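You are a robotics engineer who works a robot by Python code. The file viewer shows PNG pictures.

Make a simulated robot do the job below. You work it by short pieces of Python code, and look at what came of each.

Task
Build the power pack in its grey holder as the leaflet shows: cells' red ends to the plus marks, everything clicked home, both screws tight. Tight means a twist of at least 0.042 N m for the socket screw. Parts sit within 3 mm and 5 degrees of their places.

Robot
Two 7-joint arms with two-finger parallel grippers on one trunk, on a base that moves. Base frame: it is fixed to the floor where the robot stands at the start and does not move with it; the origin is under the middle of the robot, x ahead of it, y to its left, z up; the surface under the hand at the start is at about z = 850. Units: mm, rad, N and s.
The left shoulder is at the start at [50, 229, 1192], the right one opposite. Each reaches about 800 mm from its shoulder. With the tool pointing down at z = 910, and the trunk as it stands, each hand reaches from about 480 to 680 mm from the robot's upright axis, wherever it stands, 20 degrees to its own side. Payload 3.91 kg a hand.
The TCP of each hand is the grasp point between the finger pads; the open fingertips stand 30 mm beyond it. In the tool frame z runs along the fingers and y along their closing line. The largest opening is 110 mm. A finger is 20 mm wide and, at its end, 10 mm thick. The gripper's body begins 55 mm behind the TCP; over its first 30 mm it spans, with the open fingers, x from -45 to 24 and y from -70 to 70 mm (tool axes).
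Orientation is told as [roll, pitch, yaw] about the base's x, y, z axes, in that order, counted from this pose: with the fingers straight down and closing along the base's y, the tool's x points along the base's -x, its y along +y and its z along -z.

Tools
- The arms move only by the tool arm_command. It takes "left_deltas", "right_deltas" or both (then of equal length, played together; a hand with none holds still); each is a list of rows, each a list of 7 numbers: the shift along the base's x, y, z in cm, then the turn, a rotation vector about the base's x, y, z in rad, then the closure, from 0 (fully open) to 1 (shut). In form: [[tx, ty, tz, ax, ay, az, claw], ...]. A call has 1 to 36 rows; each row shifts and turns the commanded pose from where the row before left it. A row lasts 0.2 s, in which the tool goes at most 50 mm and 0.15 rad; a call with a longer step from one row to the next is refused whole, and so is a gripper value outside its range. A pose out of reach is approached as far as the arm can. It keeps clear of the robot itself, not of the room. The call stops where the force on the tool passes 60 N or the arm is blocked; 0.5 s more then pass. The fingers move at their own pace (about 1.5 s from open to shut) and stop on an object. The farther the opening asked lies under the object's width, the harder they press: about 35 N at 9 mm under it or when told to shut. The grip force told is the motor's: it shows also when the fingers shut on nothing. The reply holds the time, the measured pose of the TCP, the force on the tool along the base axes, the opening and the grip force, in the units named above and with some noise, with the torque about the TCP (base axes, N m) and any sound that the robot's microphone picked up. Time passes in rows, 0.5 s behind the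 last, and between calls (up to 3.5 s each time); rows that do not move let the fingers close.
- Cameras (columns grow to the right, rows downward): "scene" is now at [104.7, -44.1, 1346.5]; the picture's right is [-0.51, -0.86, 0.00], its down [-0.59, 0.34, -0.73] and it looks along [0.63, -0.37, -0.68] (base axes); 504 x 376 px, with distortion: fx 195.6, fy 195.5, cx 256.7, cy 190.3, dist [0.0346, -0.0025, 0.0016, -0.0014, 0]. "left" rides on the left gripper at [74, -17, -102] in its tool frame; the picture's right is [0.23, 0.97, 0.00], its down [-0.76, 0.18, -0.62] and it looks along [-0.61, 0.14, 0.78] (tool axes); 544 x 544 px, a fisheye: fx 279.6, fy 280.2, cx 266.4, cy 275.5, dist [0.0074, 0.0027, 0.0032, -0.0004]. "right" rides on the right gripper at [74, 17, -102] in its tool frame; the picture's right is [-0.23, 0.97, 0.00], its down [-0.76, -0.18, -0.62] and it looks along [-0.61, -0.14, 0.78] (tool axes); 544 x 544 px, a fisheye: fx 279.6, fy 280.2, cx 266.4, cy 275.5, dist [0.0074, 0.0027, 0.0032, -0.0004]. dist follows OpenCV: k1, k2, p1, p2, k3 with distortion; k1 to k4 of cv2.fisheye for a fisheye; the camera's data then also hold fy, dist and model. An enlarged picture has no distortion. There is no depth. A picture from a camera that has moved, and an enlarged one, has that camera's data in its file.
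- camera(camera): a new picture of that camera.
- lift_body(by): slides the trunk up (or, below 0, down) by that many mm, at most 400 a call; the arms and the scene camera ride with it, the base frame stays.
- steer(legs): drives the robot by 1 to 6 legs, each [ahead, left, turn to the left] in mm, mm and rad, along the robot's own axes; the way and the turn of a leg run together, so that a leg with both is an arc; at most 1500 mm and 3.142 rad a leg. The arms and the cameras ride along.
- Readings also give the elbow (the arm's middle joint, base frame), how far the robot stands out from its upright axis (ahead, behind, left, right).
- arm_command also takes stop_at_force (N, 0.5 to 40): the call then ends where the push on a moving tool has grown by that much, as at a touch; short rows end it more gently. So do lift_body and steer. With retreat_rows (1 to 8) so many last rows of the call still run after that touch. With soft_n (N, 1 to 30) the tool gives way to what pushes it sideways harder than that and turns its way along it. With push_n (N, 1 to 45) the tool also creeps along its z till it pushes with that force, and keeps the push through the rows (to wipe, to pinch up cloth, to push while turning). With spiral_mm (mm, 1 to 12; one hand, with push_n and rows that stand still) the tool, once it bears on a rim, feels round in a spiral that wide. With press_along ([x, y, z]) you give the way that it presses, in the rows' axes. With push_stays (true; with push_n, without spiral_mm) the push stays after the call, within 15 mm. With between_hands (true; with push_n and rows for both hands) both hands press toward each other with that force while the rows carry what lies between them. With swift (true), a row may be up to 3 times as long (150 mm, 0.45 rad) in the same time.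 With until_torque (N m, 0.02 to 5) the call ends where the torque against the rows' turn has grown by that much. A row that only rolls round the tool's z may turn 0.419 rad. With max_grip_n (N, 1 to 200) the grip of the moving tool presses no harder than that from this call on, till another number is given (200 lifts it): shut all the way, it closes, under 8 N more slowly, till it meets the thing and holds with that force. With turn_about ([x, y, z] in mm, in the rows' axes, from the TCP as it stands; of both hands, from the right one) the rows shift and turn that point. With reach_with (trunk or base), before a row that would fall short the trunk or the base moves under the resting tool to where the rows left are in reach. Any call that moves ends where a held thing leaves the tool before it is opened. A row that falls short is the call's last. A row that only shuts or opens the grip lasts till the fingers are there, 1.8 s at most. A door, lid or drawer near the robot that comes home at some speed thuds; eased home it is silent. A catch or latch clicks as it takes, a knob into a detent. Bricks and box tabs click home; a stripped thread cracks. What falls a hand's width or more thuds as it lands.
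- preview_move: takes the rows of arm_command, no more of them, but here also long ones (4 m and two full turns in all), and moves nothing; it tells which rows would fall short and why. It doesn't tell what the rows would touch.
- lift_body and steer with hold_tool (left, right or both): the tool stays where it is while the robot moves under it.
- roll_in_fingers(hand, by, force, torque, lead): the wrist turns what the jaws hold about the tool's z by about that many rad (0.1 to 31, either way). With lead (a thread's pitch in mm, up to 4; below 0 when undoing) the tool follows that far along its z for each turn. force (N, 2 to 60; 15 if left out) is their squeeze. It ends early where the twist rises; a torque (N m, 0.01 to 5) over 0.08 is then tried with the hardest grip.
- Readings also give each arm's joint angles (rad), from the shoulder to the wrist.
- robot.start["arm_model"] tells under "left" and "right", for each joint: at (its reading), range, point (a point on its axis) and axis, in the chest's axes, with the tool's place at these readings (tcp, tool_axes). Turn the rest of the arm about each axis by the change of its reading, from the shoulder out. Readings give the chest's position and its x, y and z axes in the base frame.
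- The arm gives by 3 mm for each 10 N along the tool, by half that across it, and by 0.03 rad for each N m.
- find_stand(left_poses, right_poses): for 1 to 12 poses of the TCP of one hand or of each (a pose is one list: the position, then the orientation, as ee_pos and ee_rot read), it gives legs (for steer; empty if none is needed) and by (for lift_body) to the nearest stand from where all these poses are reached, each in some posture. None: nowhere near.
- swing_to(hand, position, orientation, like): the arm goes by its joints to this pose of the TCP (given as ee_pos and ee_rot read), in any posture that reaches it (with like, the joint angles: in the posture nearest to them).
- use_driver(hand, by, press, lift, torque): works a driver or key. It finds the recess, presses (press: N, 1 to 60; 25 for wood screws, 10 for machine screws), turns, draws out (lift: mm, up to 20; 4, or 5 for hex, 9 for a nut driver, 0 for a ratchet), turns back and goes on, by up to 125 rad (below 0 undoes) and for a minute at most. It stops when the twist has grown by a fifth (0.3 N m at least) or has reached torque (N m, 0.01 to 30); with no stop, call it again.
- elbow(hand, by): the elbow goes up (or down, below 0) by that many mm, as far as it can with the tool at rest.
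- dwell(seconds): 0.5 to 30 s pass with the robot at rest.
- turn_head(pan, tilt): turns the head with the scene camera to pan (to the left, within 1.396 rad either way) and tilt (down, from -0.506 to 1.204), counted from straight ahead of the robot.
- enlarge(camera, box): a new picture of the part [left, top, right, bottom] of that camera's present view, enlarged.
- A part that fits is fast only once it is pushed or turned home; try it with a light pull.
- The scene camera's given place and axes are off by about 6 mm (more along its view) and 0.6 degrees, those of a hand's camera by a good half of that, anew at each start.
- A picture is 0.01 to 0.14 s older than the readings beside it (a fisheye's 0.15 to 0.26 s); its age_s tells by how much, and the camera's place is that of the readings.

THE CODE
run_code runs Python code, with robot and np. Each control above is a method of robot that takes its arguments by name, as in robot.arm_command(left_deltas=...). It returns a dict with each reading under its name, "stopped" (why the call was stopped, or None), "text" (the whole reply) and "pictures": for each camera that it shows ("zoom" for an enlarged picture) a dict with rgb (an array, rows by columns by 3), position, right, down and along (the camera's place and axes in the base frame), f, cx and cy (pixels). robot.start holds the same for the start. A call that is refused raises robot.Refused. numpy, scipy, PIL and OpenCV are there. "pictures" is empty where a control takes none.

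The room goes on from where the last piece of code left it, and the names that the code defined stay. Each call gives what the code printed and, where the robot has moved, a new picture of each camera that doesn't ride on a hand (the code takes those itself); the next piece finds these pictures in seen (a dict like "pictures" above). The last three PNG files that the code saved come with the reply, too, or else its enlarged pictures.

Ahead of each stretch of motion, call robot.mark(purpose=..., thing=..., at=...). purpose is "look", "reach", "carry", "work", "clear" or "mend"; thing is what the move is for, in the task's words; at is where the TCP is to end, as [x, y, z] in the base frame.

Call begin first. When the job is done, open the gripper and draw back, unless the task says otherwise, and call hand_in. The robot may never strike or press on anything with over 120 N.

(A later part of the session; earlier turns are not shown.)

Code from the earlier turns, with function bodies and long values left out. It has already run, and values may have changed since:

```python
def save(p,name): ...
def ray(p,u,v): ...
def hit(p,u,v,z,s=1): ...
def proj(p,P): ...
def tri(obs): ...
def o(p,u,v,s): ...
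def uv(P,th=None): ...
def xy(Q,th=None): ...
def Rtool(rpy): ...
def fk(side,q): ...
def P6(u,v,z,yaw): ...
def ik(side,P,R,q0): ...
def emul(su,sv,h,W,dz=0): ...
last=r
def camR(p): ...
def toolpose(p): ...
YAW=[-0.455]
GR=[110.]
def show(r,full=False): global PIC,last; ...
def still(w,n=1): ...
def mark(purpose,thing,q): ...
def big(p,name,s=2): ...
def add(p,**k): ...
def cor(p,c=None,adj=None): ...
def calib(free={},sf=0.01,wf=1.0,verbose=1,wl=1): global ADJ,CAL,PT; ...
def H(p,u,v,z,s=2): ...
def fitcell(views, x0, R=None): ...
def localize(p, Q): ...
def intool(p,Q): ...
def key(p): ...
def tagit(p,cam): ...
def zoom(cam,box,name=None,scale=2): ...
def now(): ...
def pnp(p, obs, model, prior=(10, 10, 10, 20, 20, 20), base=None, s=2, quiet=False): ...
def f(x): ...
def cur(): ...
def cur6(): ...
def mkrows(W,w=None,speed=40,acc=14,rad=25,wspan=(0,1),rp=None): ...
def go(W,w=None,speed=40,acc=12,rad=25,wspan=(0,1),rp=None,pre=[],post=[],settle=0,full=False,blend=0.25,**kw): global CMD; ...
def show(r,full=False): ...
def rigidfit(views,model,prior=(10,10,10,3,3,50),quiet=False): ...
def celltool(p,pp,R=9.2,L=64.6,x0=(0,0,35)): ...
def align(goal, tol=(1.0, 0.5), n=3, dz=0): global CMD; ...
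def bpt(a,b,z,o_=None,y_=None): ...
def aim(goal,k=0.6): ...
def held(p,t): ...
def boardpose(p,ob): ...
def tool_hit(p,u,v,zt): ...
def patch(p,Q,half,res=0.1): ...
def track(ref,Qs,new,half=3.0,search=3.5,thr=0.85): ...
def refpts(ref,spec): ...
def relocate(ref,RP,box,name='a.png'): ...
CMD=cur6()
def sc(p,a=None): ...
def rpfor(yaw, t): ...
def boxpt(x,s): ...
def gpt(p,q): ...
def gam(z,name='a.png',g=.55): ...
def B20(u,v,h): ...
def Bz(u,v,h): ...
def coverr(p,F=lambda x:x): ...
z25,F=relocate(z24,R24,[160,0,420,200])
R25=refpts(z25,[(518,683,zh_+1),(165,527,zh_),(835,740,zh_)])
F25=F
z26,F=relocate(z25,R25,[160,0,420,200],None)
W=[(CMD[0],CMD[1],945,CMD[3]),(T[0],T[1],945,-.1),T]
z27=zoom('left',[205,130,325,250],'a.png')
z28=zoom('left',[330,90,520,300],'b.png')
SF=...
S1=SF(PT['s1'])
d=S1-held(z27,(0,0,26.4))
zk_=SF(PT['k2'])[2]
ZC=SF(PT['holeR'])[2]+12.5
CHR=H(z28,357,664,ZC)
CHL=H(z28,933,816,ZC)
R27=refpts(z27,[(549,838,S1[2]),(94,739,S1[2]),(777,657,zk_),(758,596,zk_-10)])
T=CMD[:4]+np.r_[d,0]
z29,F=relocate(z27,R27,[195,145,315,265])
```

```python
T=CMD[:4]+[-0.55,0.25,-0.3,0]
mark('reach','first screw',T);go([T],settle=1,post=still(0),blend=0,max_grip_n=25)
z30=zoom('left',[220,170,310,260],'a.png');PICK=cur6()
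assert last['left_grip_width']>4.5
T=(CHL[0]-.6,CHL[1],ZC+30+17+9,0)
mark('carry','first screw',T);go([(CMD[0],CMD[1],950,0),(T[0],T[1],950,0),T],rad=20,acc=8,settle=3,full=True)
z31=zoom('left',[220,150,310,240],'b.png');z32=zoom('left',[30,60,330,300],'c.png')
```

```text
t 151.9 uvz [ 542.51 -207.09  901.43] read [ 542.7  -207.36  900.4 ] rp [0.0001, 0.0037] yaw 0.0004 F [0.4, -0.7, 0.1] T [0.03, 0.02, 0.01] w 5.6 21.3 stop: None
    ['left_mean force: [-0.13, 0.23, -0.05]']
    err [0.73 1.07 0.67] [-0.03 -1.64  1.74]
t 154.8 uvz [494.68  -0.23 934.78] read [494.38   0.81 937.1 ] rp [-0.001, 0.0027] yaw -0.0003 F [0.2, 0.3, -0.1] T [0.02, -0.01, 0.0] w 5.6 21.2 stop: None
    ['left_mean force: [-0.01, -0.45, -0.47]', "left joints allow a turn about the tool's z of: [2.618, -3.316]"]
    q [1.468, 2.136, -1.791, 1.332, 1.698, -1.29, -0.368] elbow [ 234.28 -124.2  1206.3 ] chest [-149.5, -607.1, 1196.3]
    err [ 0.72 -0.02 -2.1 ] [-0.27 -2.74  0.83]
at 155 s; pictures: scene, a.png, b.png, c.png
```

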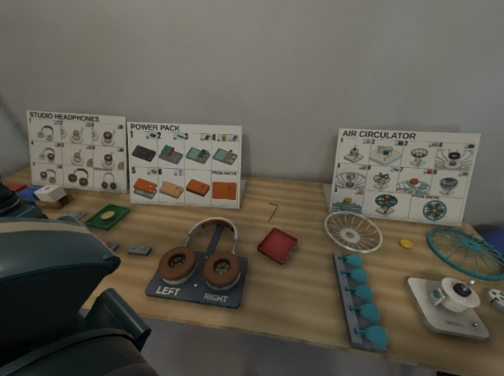

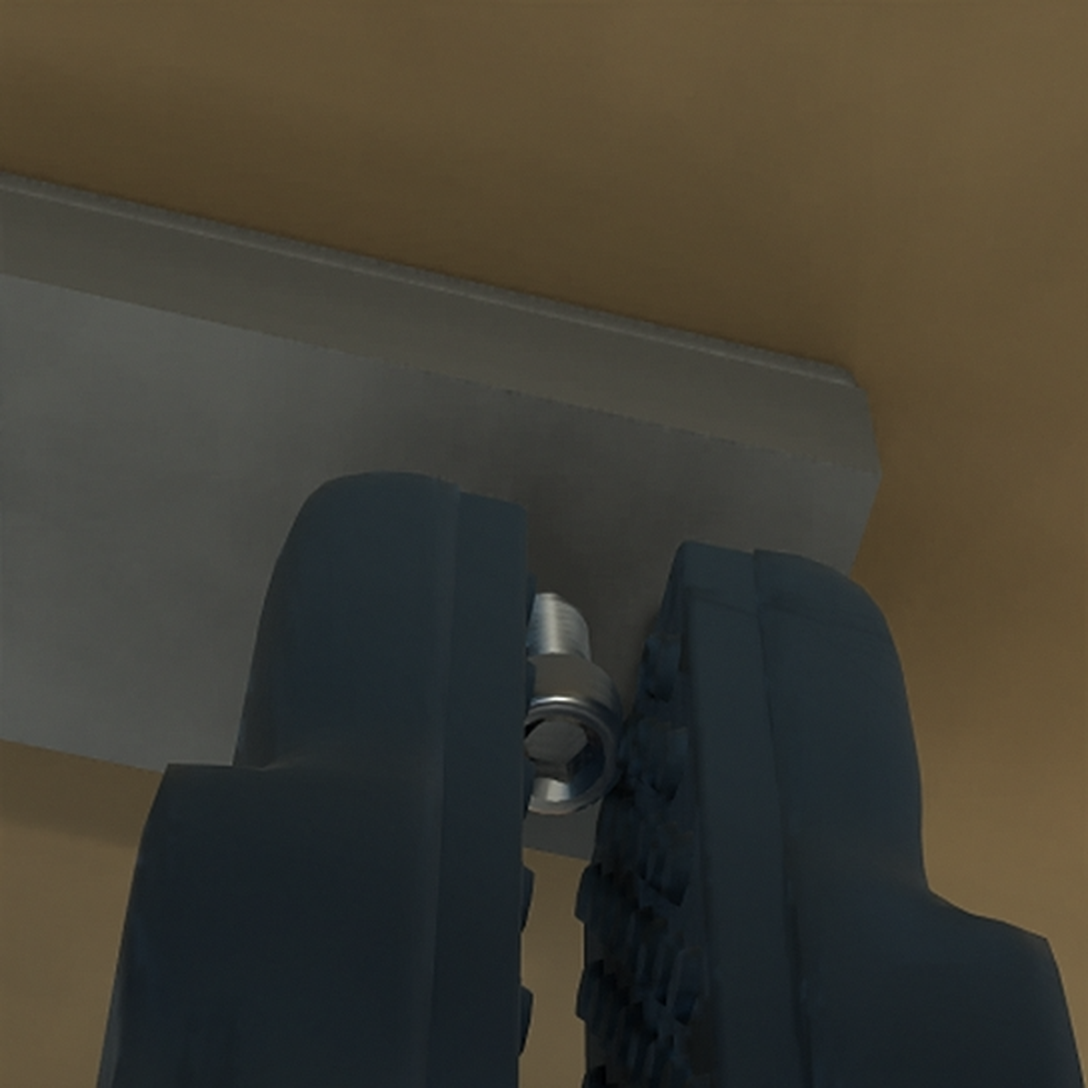

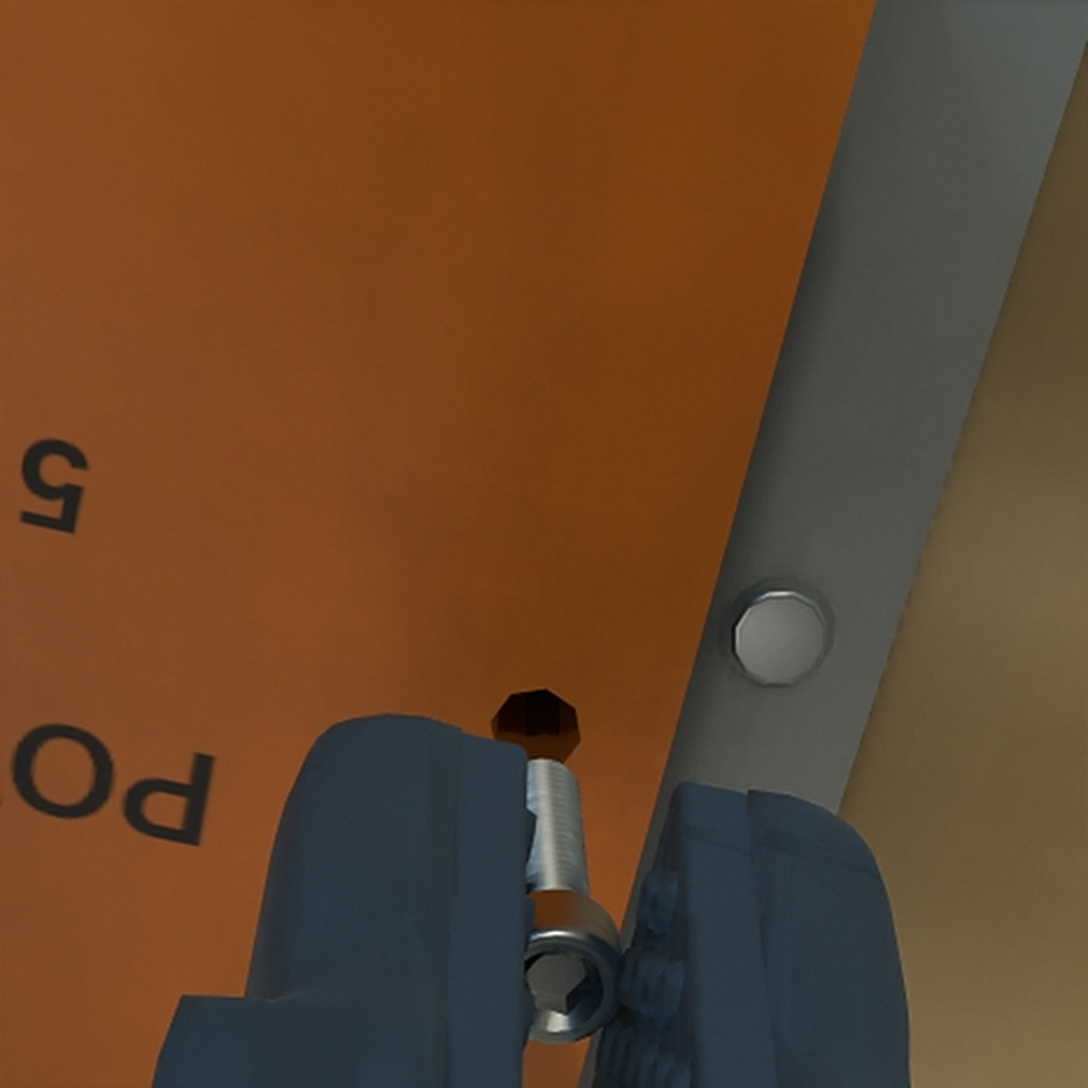

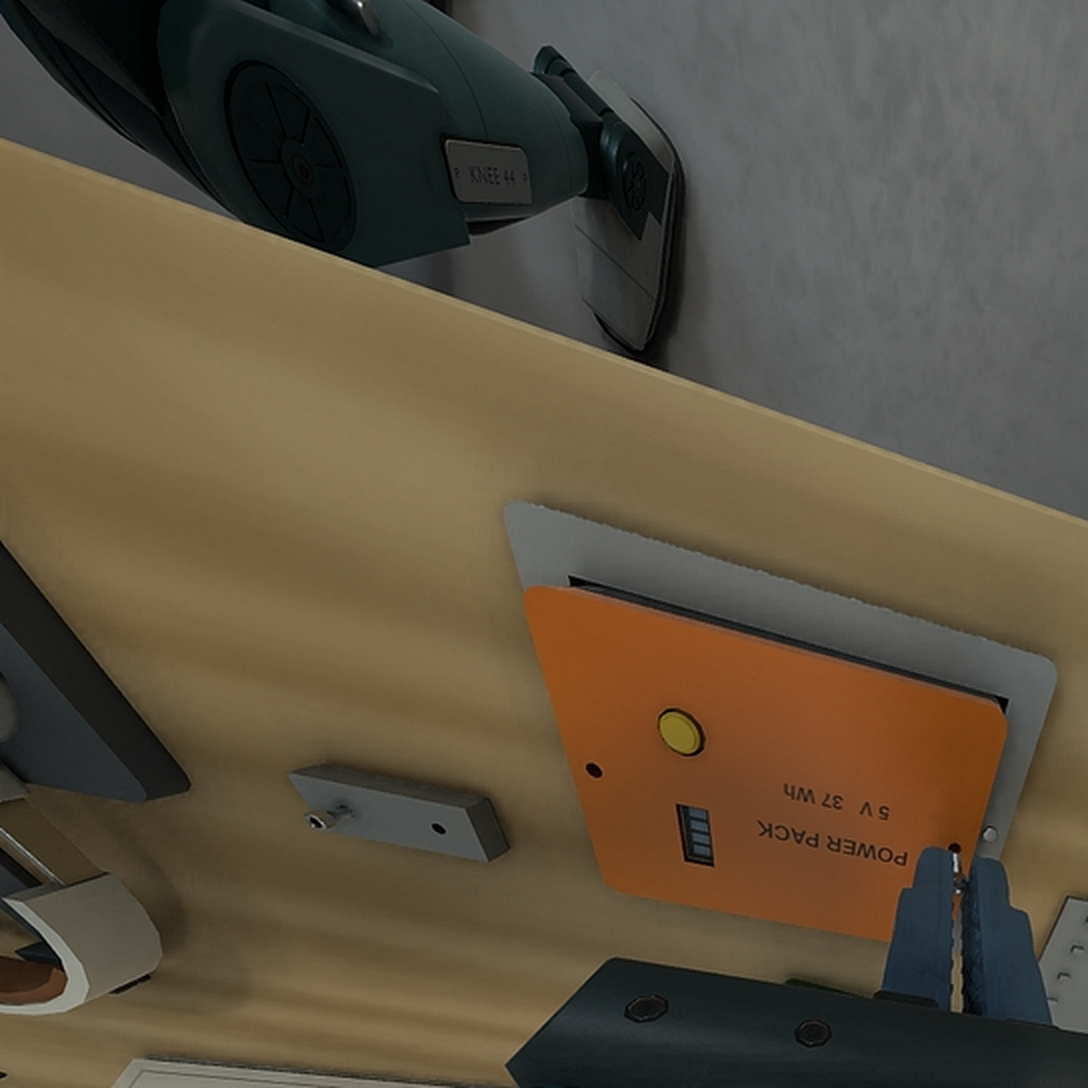

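```python
for zt in (26,27,28): print(zt,tool_hit(z31,561,990,zt),tool_hit(z30,561,758,zt),tool_hit(z30,881,476,zt+11.55)-tool_hit(z30,561,758,zt),tool_hit(z29,898,590,zt+11.55)-tool_hit(z29,651,793,zt),tool_hit(z29,651,793,zt))
for zt in (45,46,47,48,49): print(zt,tool_hit(z31,543,758,zt),tool_hit(z31,576,785,zt))
for zz in (879,880,881,882): print(zz,H(z31,536,726,zz),np.linalg.norm(H(z31,536,726,zz)-H(z32,594,770,zz)))
```

```text
26 [-0.44  0.33 26.  ] [-0.43  0.32 26.  ] [11.96 12.95 11.55] [12.13 13.94 11.55] [ 0.73  0.12 26.  ]
27 [-0.99  0.45 27.  ] [-0.98  0.45 27.  ] [12.09 13.03 11.55] [12.26 14.03 11.55] [ 0.19  0.25 27.  ]
28 [-1.54  0.58 28.  ] [-1.53  0.58 28.  ] [12.22 13.11 11.55] [12.38 14.12 11.55] [-0.35  0.38 28.  ]
45 [ 2.44 -1.28 45.  ] [ 1.33  0.77 45.  ]
46 [ 1.98 -1.18 46.  ] [ 0.86  0.88 46.  ]
47 [ 1.52 -1.08 47.  ] [ 0.39  1.   47.  ]
48 [ 1.06 -0.97 48.  ] [-0.08  1.11 48.  ]
49 [ 0.6  -0.87 49.  ] [-0.54  1.23 49.  ]
879 [495.24  -1.28 879.  ] 126.78724882120247
880 [494.8   -1.38 880.  ] 125.99677091078787
881 [494.35  -1.47 881.  ] 125.20629300037338
882 [493.91  -1.57 882.  ] 124.41581508995881
at 155 s; pictures: none, as the robot has not moved
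```

```python
stp=np.array([0.0,-1.1,46.5]);HO=H(z31,536,726,880.8)
z33=zoom('left',[120,90,330,300])
R33={i:q for i,q in enumerate([H(z31,55,487,880.8),H(z31,175,800,880.8),H(z31,60,775,880.8),H(z32,1003,712,880.8),H(z32,830,802,880.8),H(z32,835,845,880.8),H(z31,778,638,861.3)])}
d=HO-held(z31,stp);print(d)
T=CMD[:4]+np.r_[d,0]+[0,0,1.6,0]
mark('carry','first screw',T);go([T],speed=3,acc=3,settle=3,blend=0)
z34,F=relocate(z33,R33,[120,90,330,300],None);d=F(HO)-held(z34,stp);print(d);zoom('left',[220,150,310,240],'b.png');
```

```text
[-0.11 -0.08 -7.48]
t 155.9 uvz [496.09  -0.01 930.22] read [494.2  -0.8 929.8] rp [0.0004, 0.0025] yaw 0.0001 F [0.0, -0.4, -0.3] T [0.02, 0.06, 0.0] w 5.6 20.6 stop: None
    ['left_mean force: [0.02, -0.02, -0.3]']
    err [ 2.05  0.28 -0.26] [ 0.18 -0.67  0.4 ]
fit [ 1.18  0.5   1.52  0.05 -0.09  1.72] res [-0.1 -0.6 -0.1 -0.2  0.2 -0.1  0.   0.6 -0.2  0.3  0.2  0.1 -0.  -0.4]
[-0.38  0.14 -1.4 ]
at 156 s; pictures: scene, b.png
```

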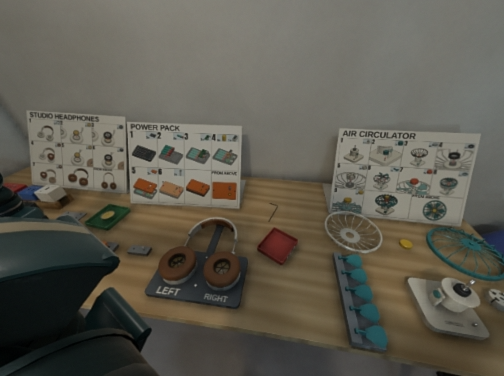

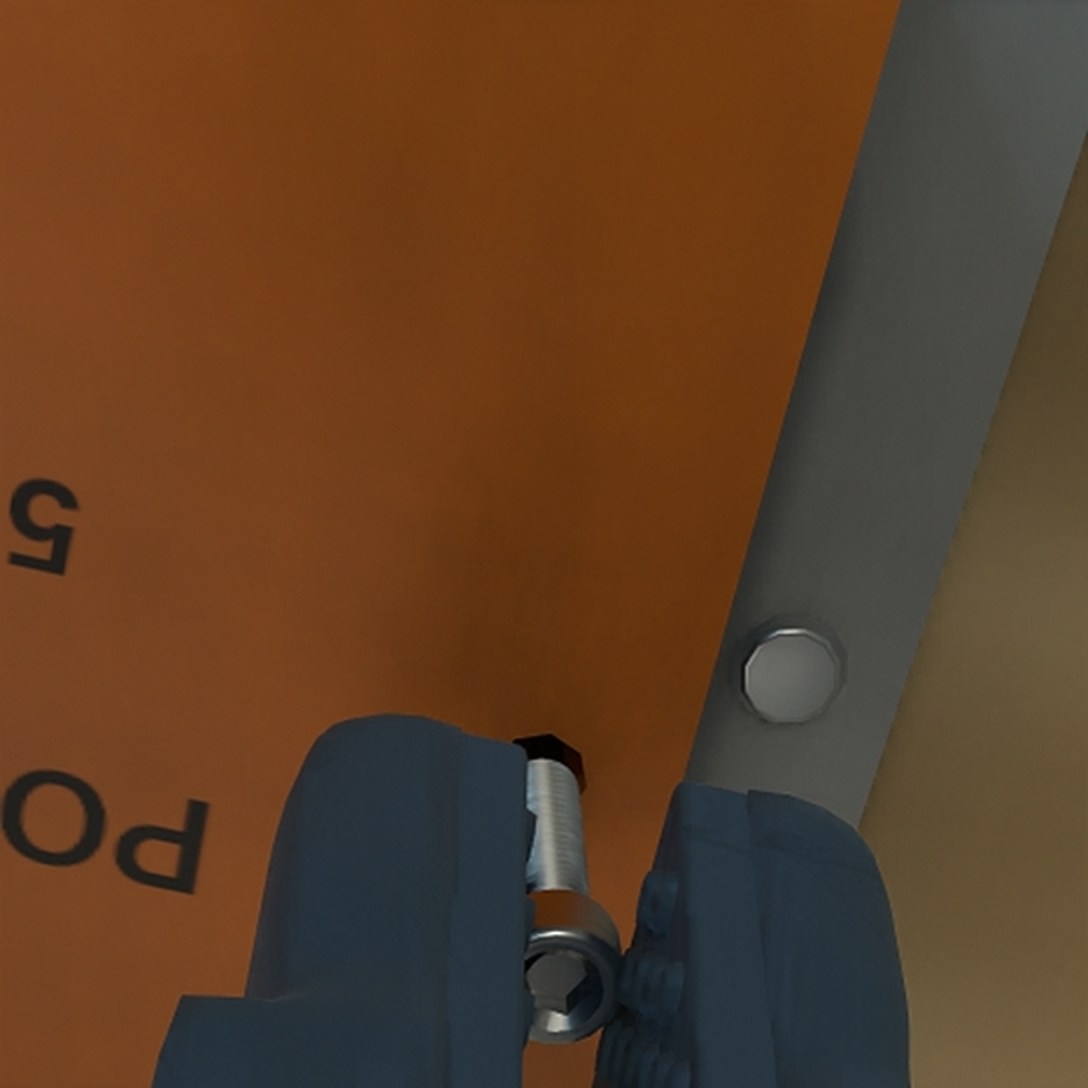

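```python
print(CMD, cur6(), GR, YAW)
z35,F=relocate(z33,R33,[120,90,330,300],None); d=F(HO)-held(z35,stp); print(d, F(HO))
zz=zoom('left',[220,150,310,240],'a.png')
import inspect
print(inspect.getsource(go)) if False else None
```

```text
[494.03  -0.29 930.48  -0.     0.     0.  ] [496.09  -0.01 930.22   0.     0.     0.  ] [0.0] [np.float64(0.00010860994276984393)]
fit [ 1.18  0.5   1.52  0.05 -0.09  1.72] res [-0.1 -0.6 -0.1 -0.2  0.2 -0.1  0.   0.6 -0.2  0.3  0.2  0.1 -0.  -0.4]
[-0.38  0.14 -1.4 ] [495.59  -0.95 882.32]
at 156 s; pictures: a.png
```

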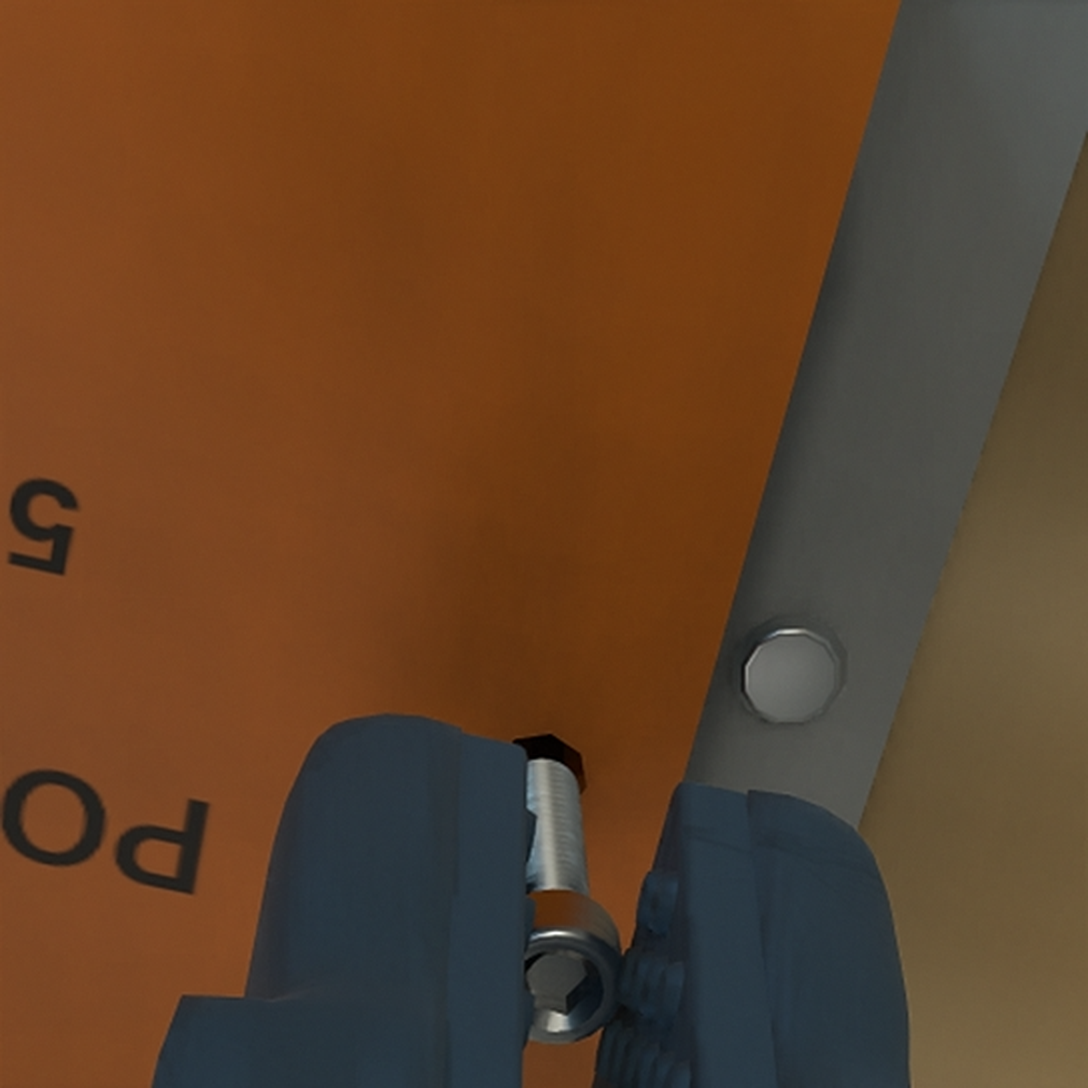

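```python
c=CMD[:4].copy()
mark('carry','first screw',[c[0]-0.4,c[1]-0.6,c[2]-14])
r=go([c+[-0.35,0.1,-0.6,0],c+[-0.4,0.0,-4,0],c+[-0.5,-0.6,-13,0]],speed=8,blend=0,stop_at_force=4,settle=3)
print(CMD,cur6())
zz=zoom('left',[220,150,310,240],'a.png')
```

```text
t 157.2 uvz [493.39  -1.72 917.34] read [492.96  -1.21 917.1 ] rp [0.0008, 0.0023] yaw 0.0009 F [-0.1, 0.4, -0.1] T [0.01, -0.03, 0.0] w 5.6 20.8 stop: None
    ['left_mean force: [0.24, -0.24, -0.06]']
[493.53  -0.89 917.48  -0.     0.     0.  ] [493.39  -1.72 917.34   0.     0.     0.  ]
at 157 s; pictures: scene, a.png
```

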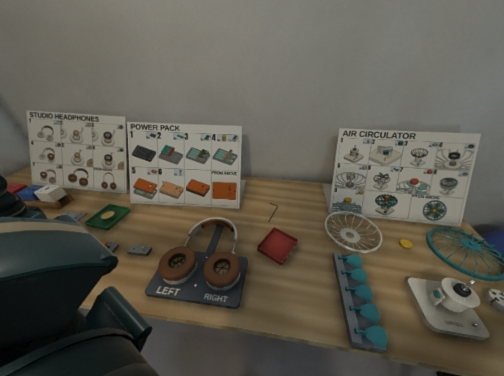

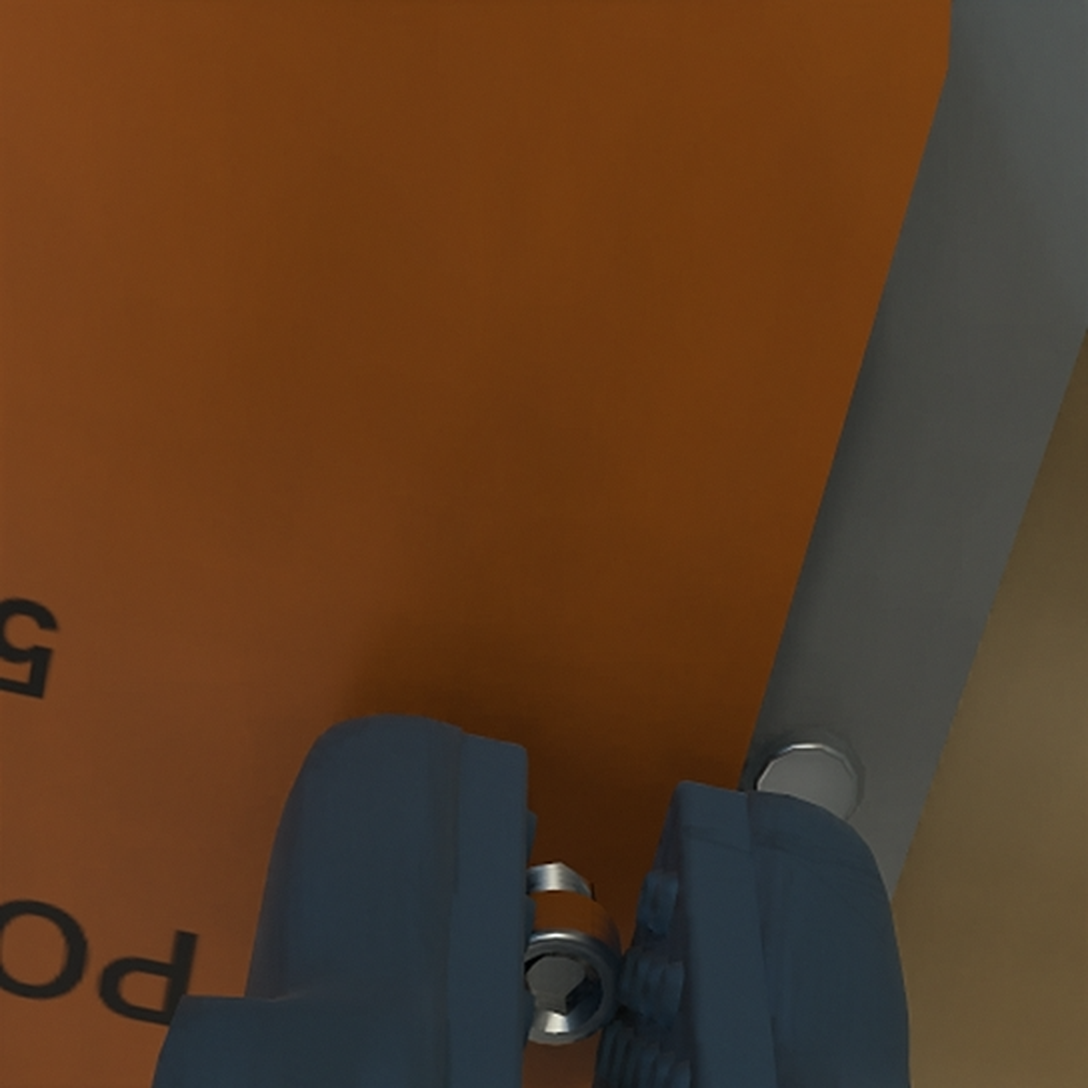

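```python
c=CMD[:4].copy()
mark('carry','first screw',[c[0],c[1]-0.2,c[2]-2])
r=go([c+[0,-0.2,-2.5,0]],speed=2.5,blend=0,stop_at_force=2.5,settle=3)
print(CMD,cur6())
zz=zoom('left',[235,190,295,250],'a.png')
```

```text
t 158.3 uvz [493.93  -1.87 914.12] read [493.07  -0.19 915.9 ] rp [-0.0007, 0.0023] yaw 0.0008 F [0.9, 0.2, 0.5] T [0.02, 0.0, -0.03] w 5.6 20.8 stop: stopped in row 3 (left hand): the force on the tool changed by as much as was asked
[493.53  -1.09 914.12  -0.     0.     0.  ] [493.93  -1.87 914.12   0.    -0.     0.  ]
at 158 s; pictures: scene, a.png
```

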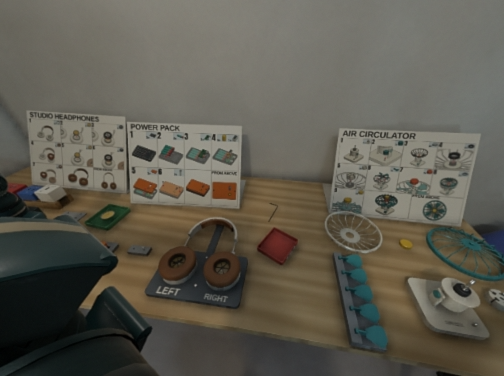

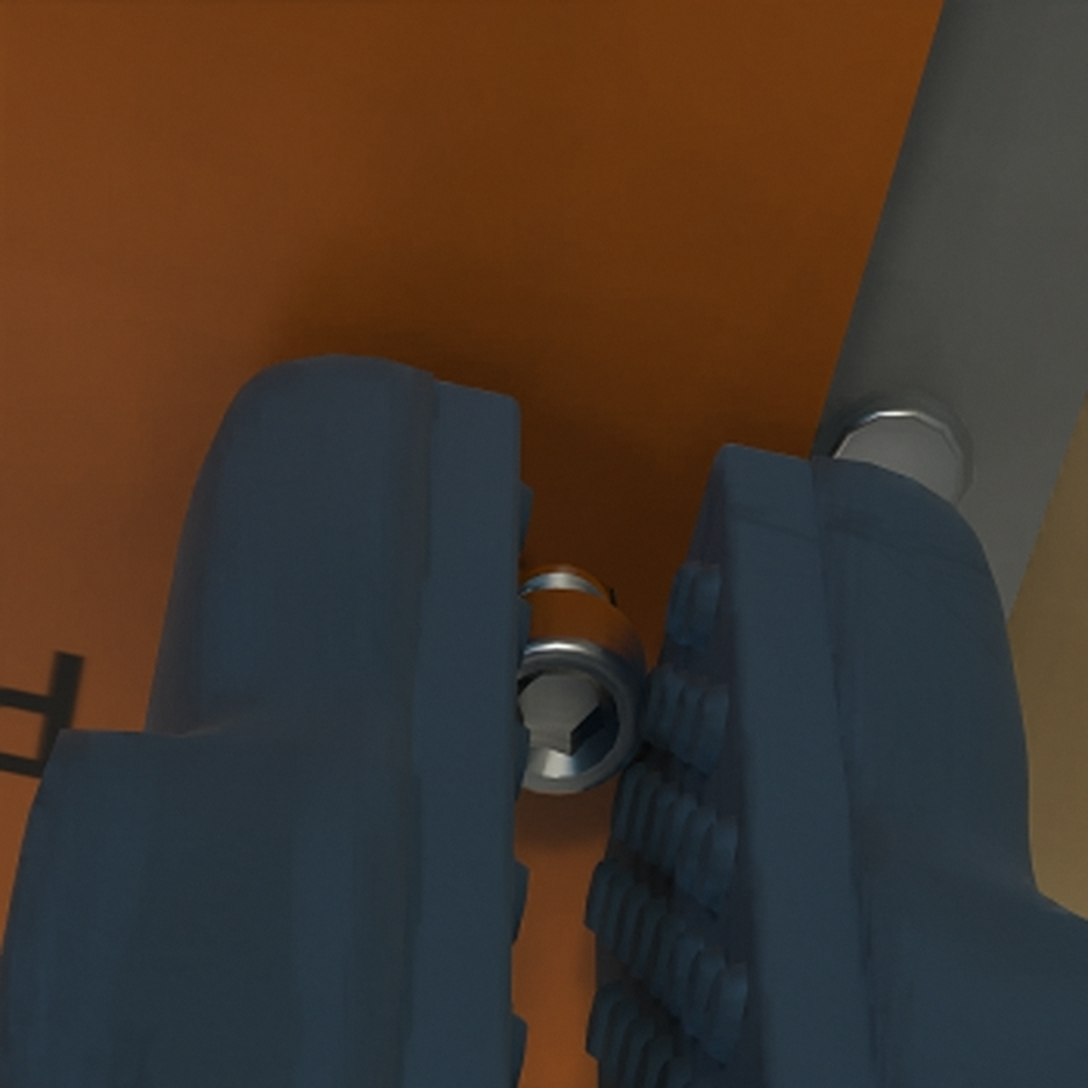

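```python
CMD[2]=916.0
r=robot.dwell(seconds=0.6); print(r['text'])
z36,F=relocate(z33,R33,[120,90,330,300],'a.png'); 
print('hole - tcp', F(HO)-held(z36,np.array([0,0,0.])), 'hole-head', F(HO)-held(z36,np.array([-0.7,0.4,26.5])))
```

```text
time_s: 158.9
left_ee_pos: [453.3, -194.0, 915.9]
left_ee_rot: [0.001, 0.005, -0.4]
left_ft_force: [0.7, 0.5, -0.4]
left_mean force: [0.02, -0.44, 0.2]
left_wrist_torque: [0.0, 0.01, 0.04]
left_grip_width: 5.6
left_grasp_force: 20.9
left_joint angles: [1.489, 2.122, -1.862, 1.319, 1.705, -1.236, -0.372]
left_elbow: [168.1, -208.0, 1201.9]
right_ee_pos: [-476.8, -1104.2, 1092.8]
right_ee_rot: [0.001, -0.001, -0.861]
right_ft_force: [-0.6, -0.3, 0.9]
right_mean force: [0.1, 0.02, 0.01]
right_wrist_torque: [0.0, -0.02, -0.01]
right_grip_width: 110.1
right_grasp_force: 0.0
right_joint angles: [1.534, 0.318, 1.269, 1.97, 1.478, 1.873, 0.845]
right_elbow: [-191.0, -1089.3, 1192.0]
trunk travel left (down, up): [-416.0, 87.0]
robot x, y, heading: [-148.4, -608.0, -0.864]
stands out: [405.0, 295.0, 787.0, 641.0]
chest position: [-149.5, -607.2, 1196.3]
chest axes: [[0.6513, -0.7588, 0.0], [0.7588, 0.6513, 0.0], [0.0, 0.0, 1.0]]
head pan, tilt: [0.6, 0.648]
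fit [-0.5  -0.66 -0.43  0.04 -0.09 12.39] res [-1.5 -1.1  0.8 -1.   0.7  0.5 -1.2  0.8  0.4  0.4]
hole - tcp [ -0.34  -0.14 -33.75] hole-head [-0.98 -0.53 -7.25]
at 159 s; pictures: scene, a.png
```

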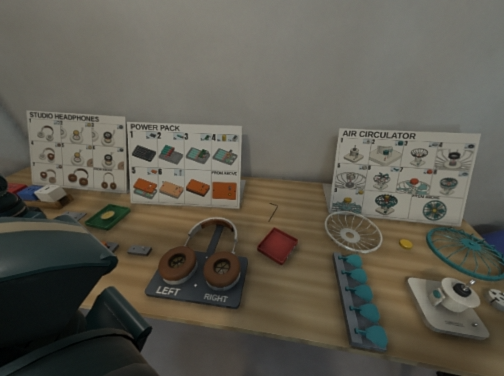

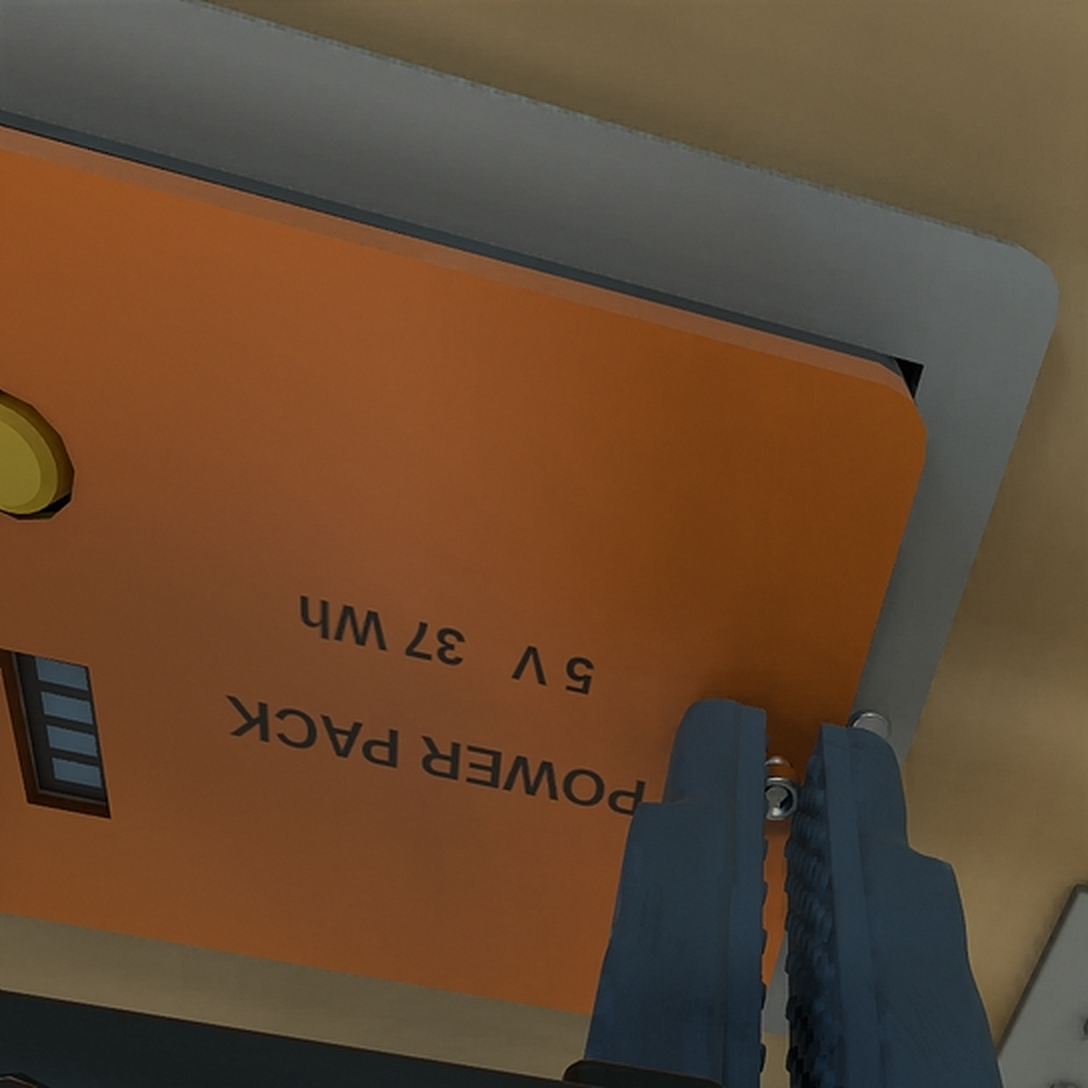

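```python
mark('work','first screw',[CMD[0],CMD[1],915])
r=robot.arm_command(left_deltas=[[0,0,0,0,0,0,1.0]]*4,push_n=3); show(r,True)
z37,F=relocate(z33,R33,[120,90,330,300],None); 
print('hole - tcp', F(HO)-held(z37,np.array([0,0,0.])))
zz=zoom('left',[220,150,310,240],'a.png')
```

```text
t 159.8 uvz [493.98  -1.92 914.1 ] read [493.07  -0.19 915.9 ] rp [-0.0001, 0.0013] yaw 0.001 F [0.6, 0.6, 2.1] T [0.01, -0.02, -0.04] w 5.6 20.8 stop: None
    ['left_mean force: [0.14, 0.14, 2.9]', "left joints allow a turn about the tool's z of: [2.618, -3.316]"]
    q [1.491, 2.121, -1.864, 1.318, 1.705, -1.236, -0.374] elbow [ 236.33 -125.18 1201.9 ] chest [-149.9, -607.3, 1196.3]
fit [-0.45 -0.7  -0.33  0.04 -0.08 11.7 ] res [-1.1 -1.   0.3 -1.   0.7  0.4 -0.9  0.7  0.5  0.5]
hole - tcp [ -0.31  -0.13 -33.64]
at 160 s; pictures: scene, a.png
```

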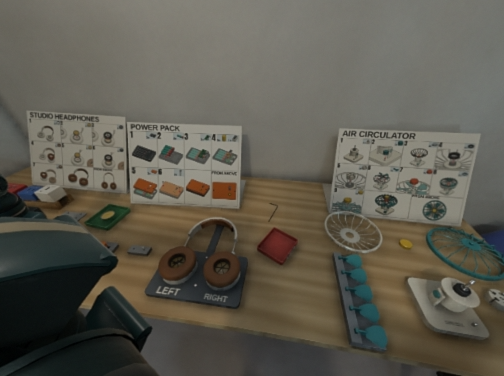

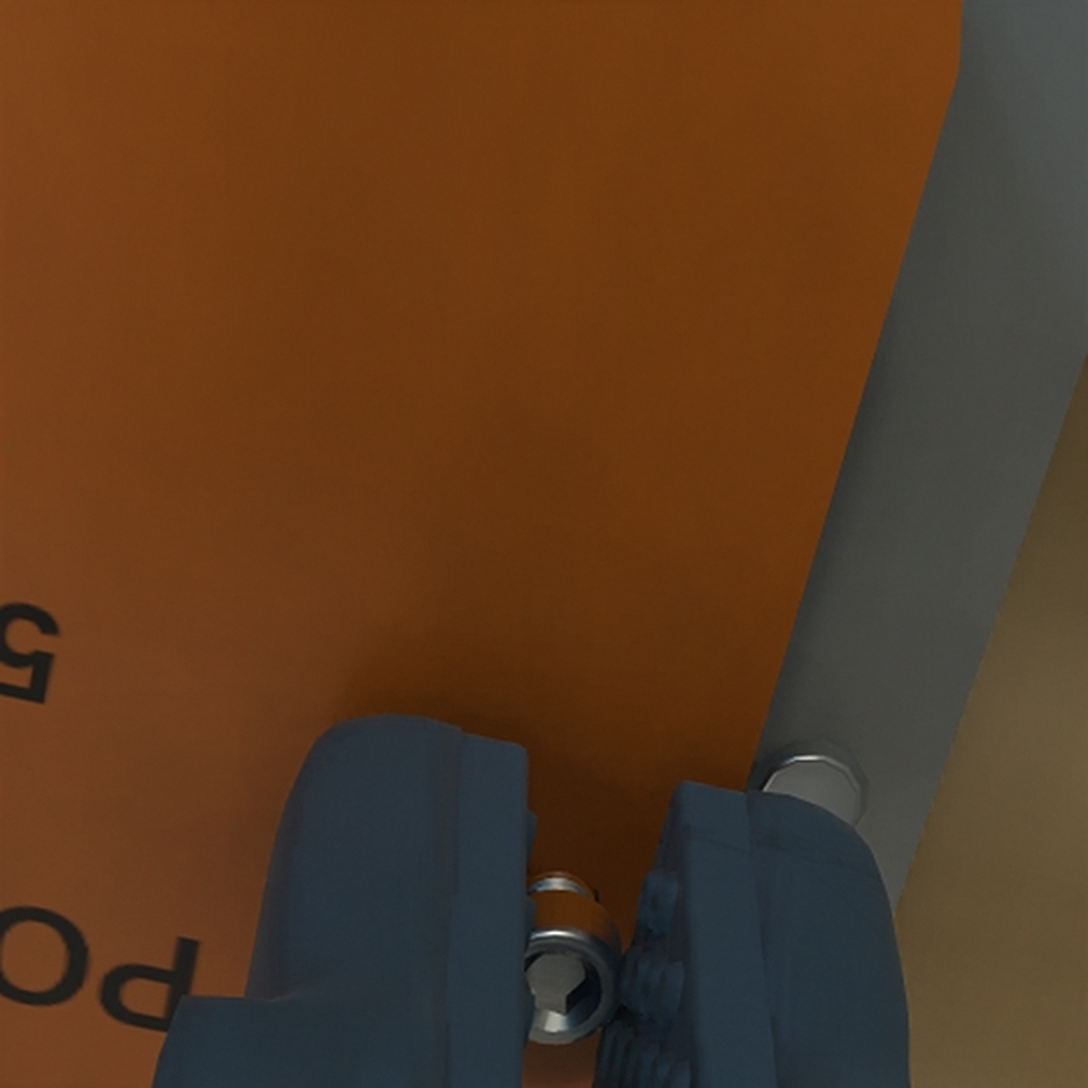

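```python
mark('work','first screw',[CMD[0],CMD[1],913])
r=robot.roll_in_fingers(hand='left',by=12,force=18,torque=0.065,lead=0.7); print(r['text'])
zz=zoom('left',[220,170,310,260],'a.png')
```

```text
time_s: 188.8
left_ee_pos: [452.1, -194.4, 913.2]
left_ee_rot: [0.007, 0.006, 0.159]
left_ft_force: [0.5, 0.0, 0.2]
left_mean force: [0.28, 0.08, 0.16]
left_wrist_torque: [0.0, -0.03, 0.0]
left_grip_width: 12.8
left_grasp_force: 0.0
left_joint angles: [1.051, 2.056, -1.785, 1.312, 2.035, -1.014, 0.112]
left_elbow: [198.4, -225.9, 1256.1]
right_ee_pos: [-477.1, -1103.2, 1093.5]
right_ee_rot: [0.001, -0.001, -0.861]
right_ft_force: [-0.1, -0.1, -0.8]
right_mean force: [0.01, -0.14, 0.08]
right_wrist_torque: [0.01, 0.0, 0.04]
right_grip_width: 110.1
right_grasp_force: 0.1
right_joint angles: [1.534, 0.318, 1.269, 1.97, 1.478, 1.873, 0.845]
right_elbow: [-193.4, -1087.0, 1192.7]
trunk travel left (down, up): [-416.0, 87.0]
robot x, y, heading: [-148.4, -608.0, -0.864]
stands out: [405.0, 295.0, 777.0, 641.0]
chest position: [-149.5, -607.2, 1196.3]
chest axes: [[0.6513, -0.7588, 0.0], [0.7588, 0.6513, 0.0], [0.0, 0.0, 1.0]]
head pan, tilt: [0.6, 0.648]
fingers rolled: 12.008
strokes: 6
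at 189 s; pictures: scene, a.png
```

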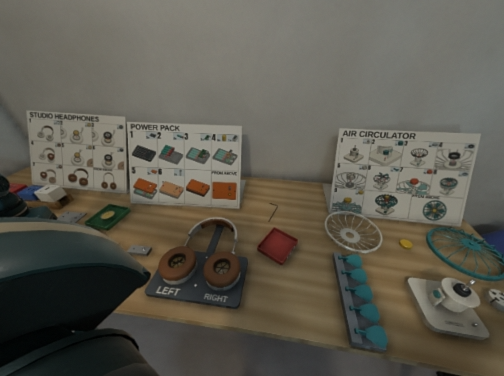

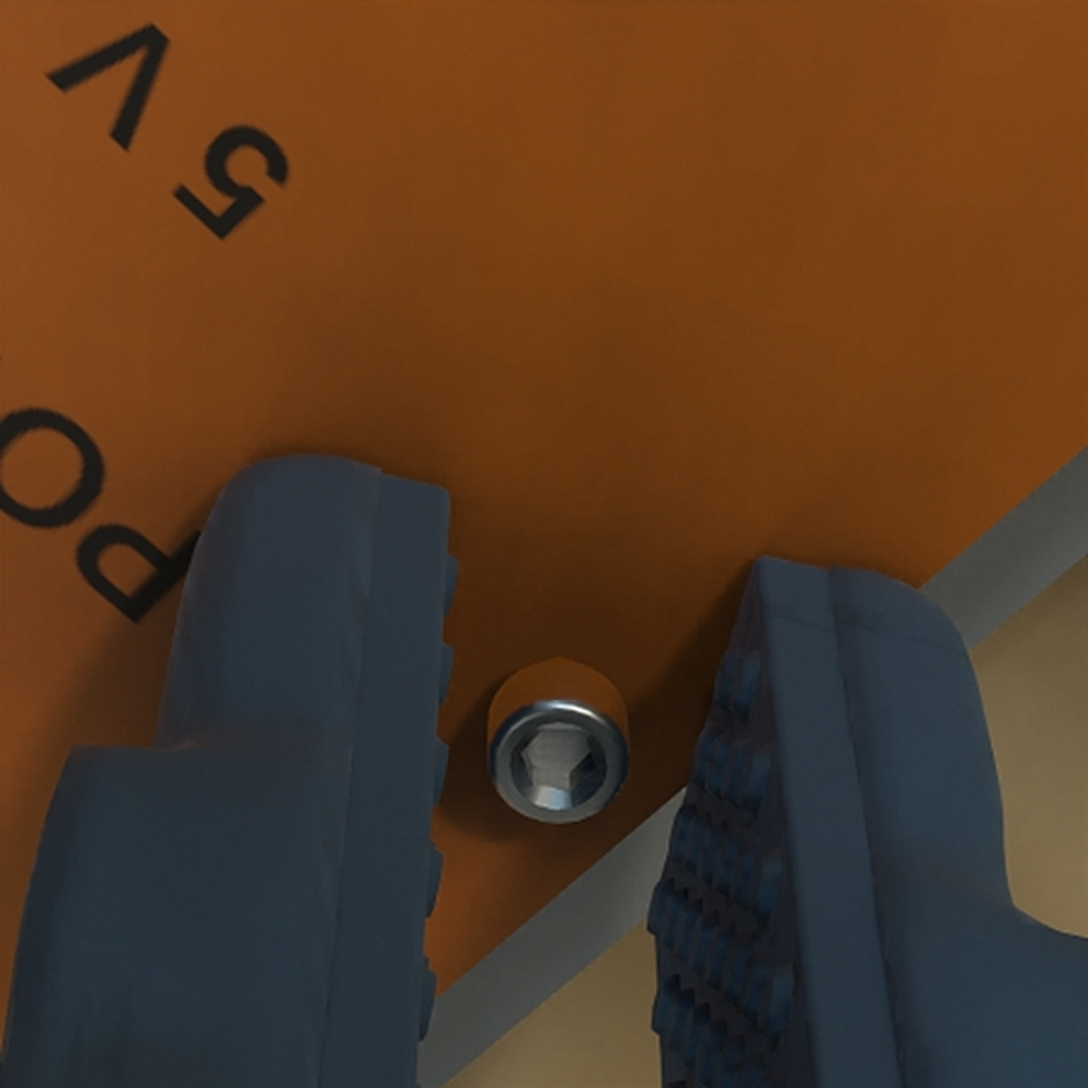

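```python
show(r); print(cur6())
z38,F=relocate(z33,R33,[120,90,330,300],'b.png'); 
print('hole - tcp', F(HO)-held(z38,np.array([0,0,0.])))
for zt in (25,26,26.5,27,28): print(zt, tool_hit(zz,558,760,zt), np.linalg.norm(tool_hit(zz,488,760,zt)-tool_hit(zz,629,760,zt)))
for zt in (29,30,31,32,33): print(zt, tool_hit(zz,558,657,zt))
zq=zoom('left',[246,208,286,248],None); gam(zq,'a.png')
```

```text
t 188.8 uvz [493.58  -1.04 913.1 ] read [492.12  -1.03 913.2 ] rp [0.004, 0.0063] yaw 0.5604 F [0.5, 0.0, 0.2] T [0.0, -0.03, 0.0] w 12.8 0.0 stop: None
    ['left_mean force: [0.28, 0.08, 0.16]', 'fingers rolled: 12.008', 'strokes: 6']
[493.58  -1.04 913.1    0.56   0.     0.01]
fit [-0.98  0.99  0.52  0.01 -0.03 -1.67] res [-0.1 -0.   0.  -0.3 -0.2  0.6  0.3 -0.3]
hole - tcp [ -0.05   0.57 -31.78]
25 [-0.02  0.08 25.  ] 6.5257840360133
26 [-0.57  0.21 26.  ] 6.576214369859384
26.5 [-0.84  0.27 26.5 ] 6.601429536782432
27 [-1.12  0.34 27.  ] 6.626644703705473
28 [-1.67  0.47 28.  ] 6.677075037551566
29 [ 3.09 -0.63 29.  ]
30 [ 2.58 -0.51 30.  ]
31 [ 2.07 -0.39 31.  ]
32 [ 1.56 -0.27 32.  ]
33 [ 1.05 -0.15 33.  ]
at 189 s; pictures: b.png, a.png
```

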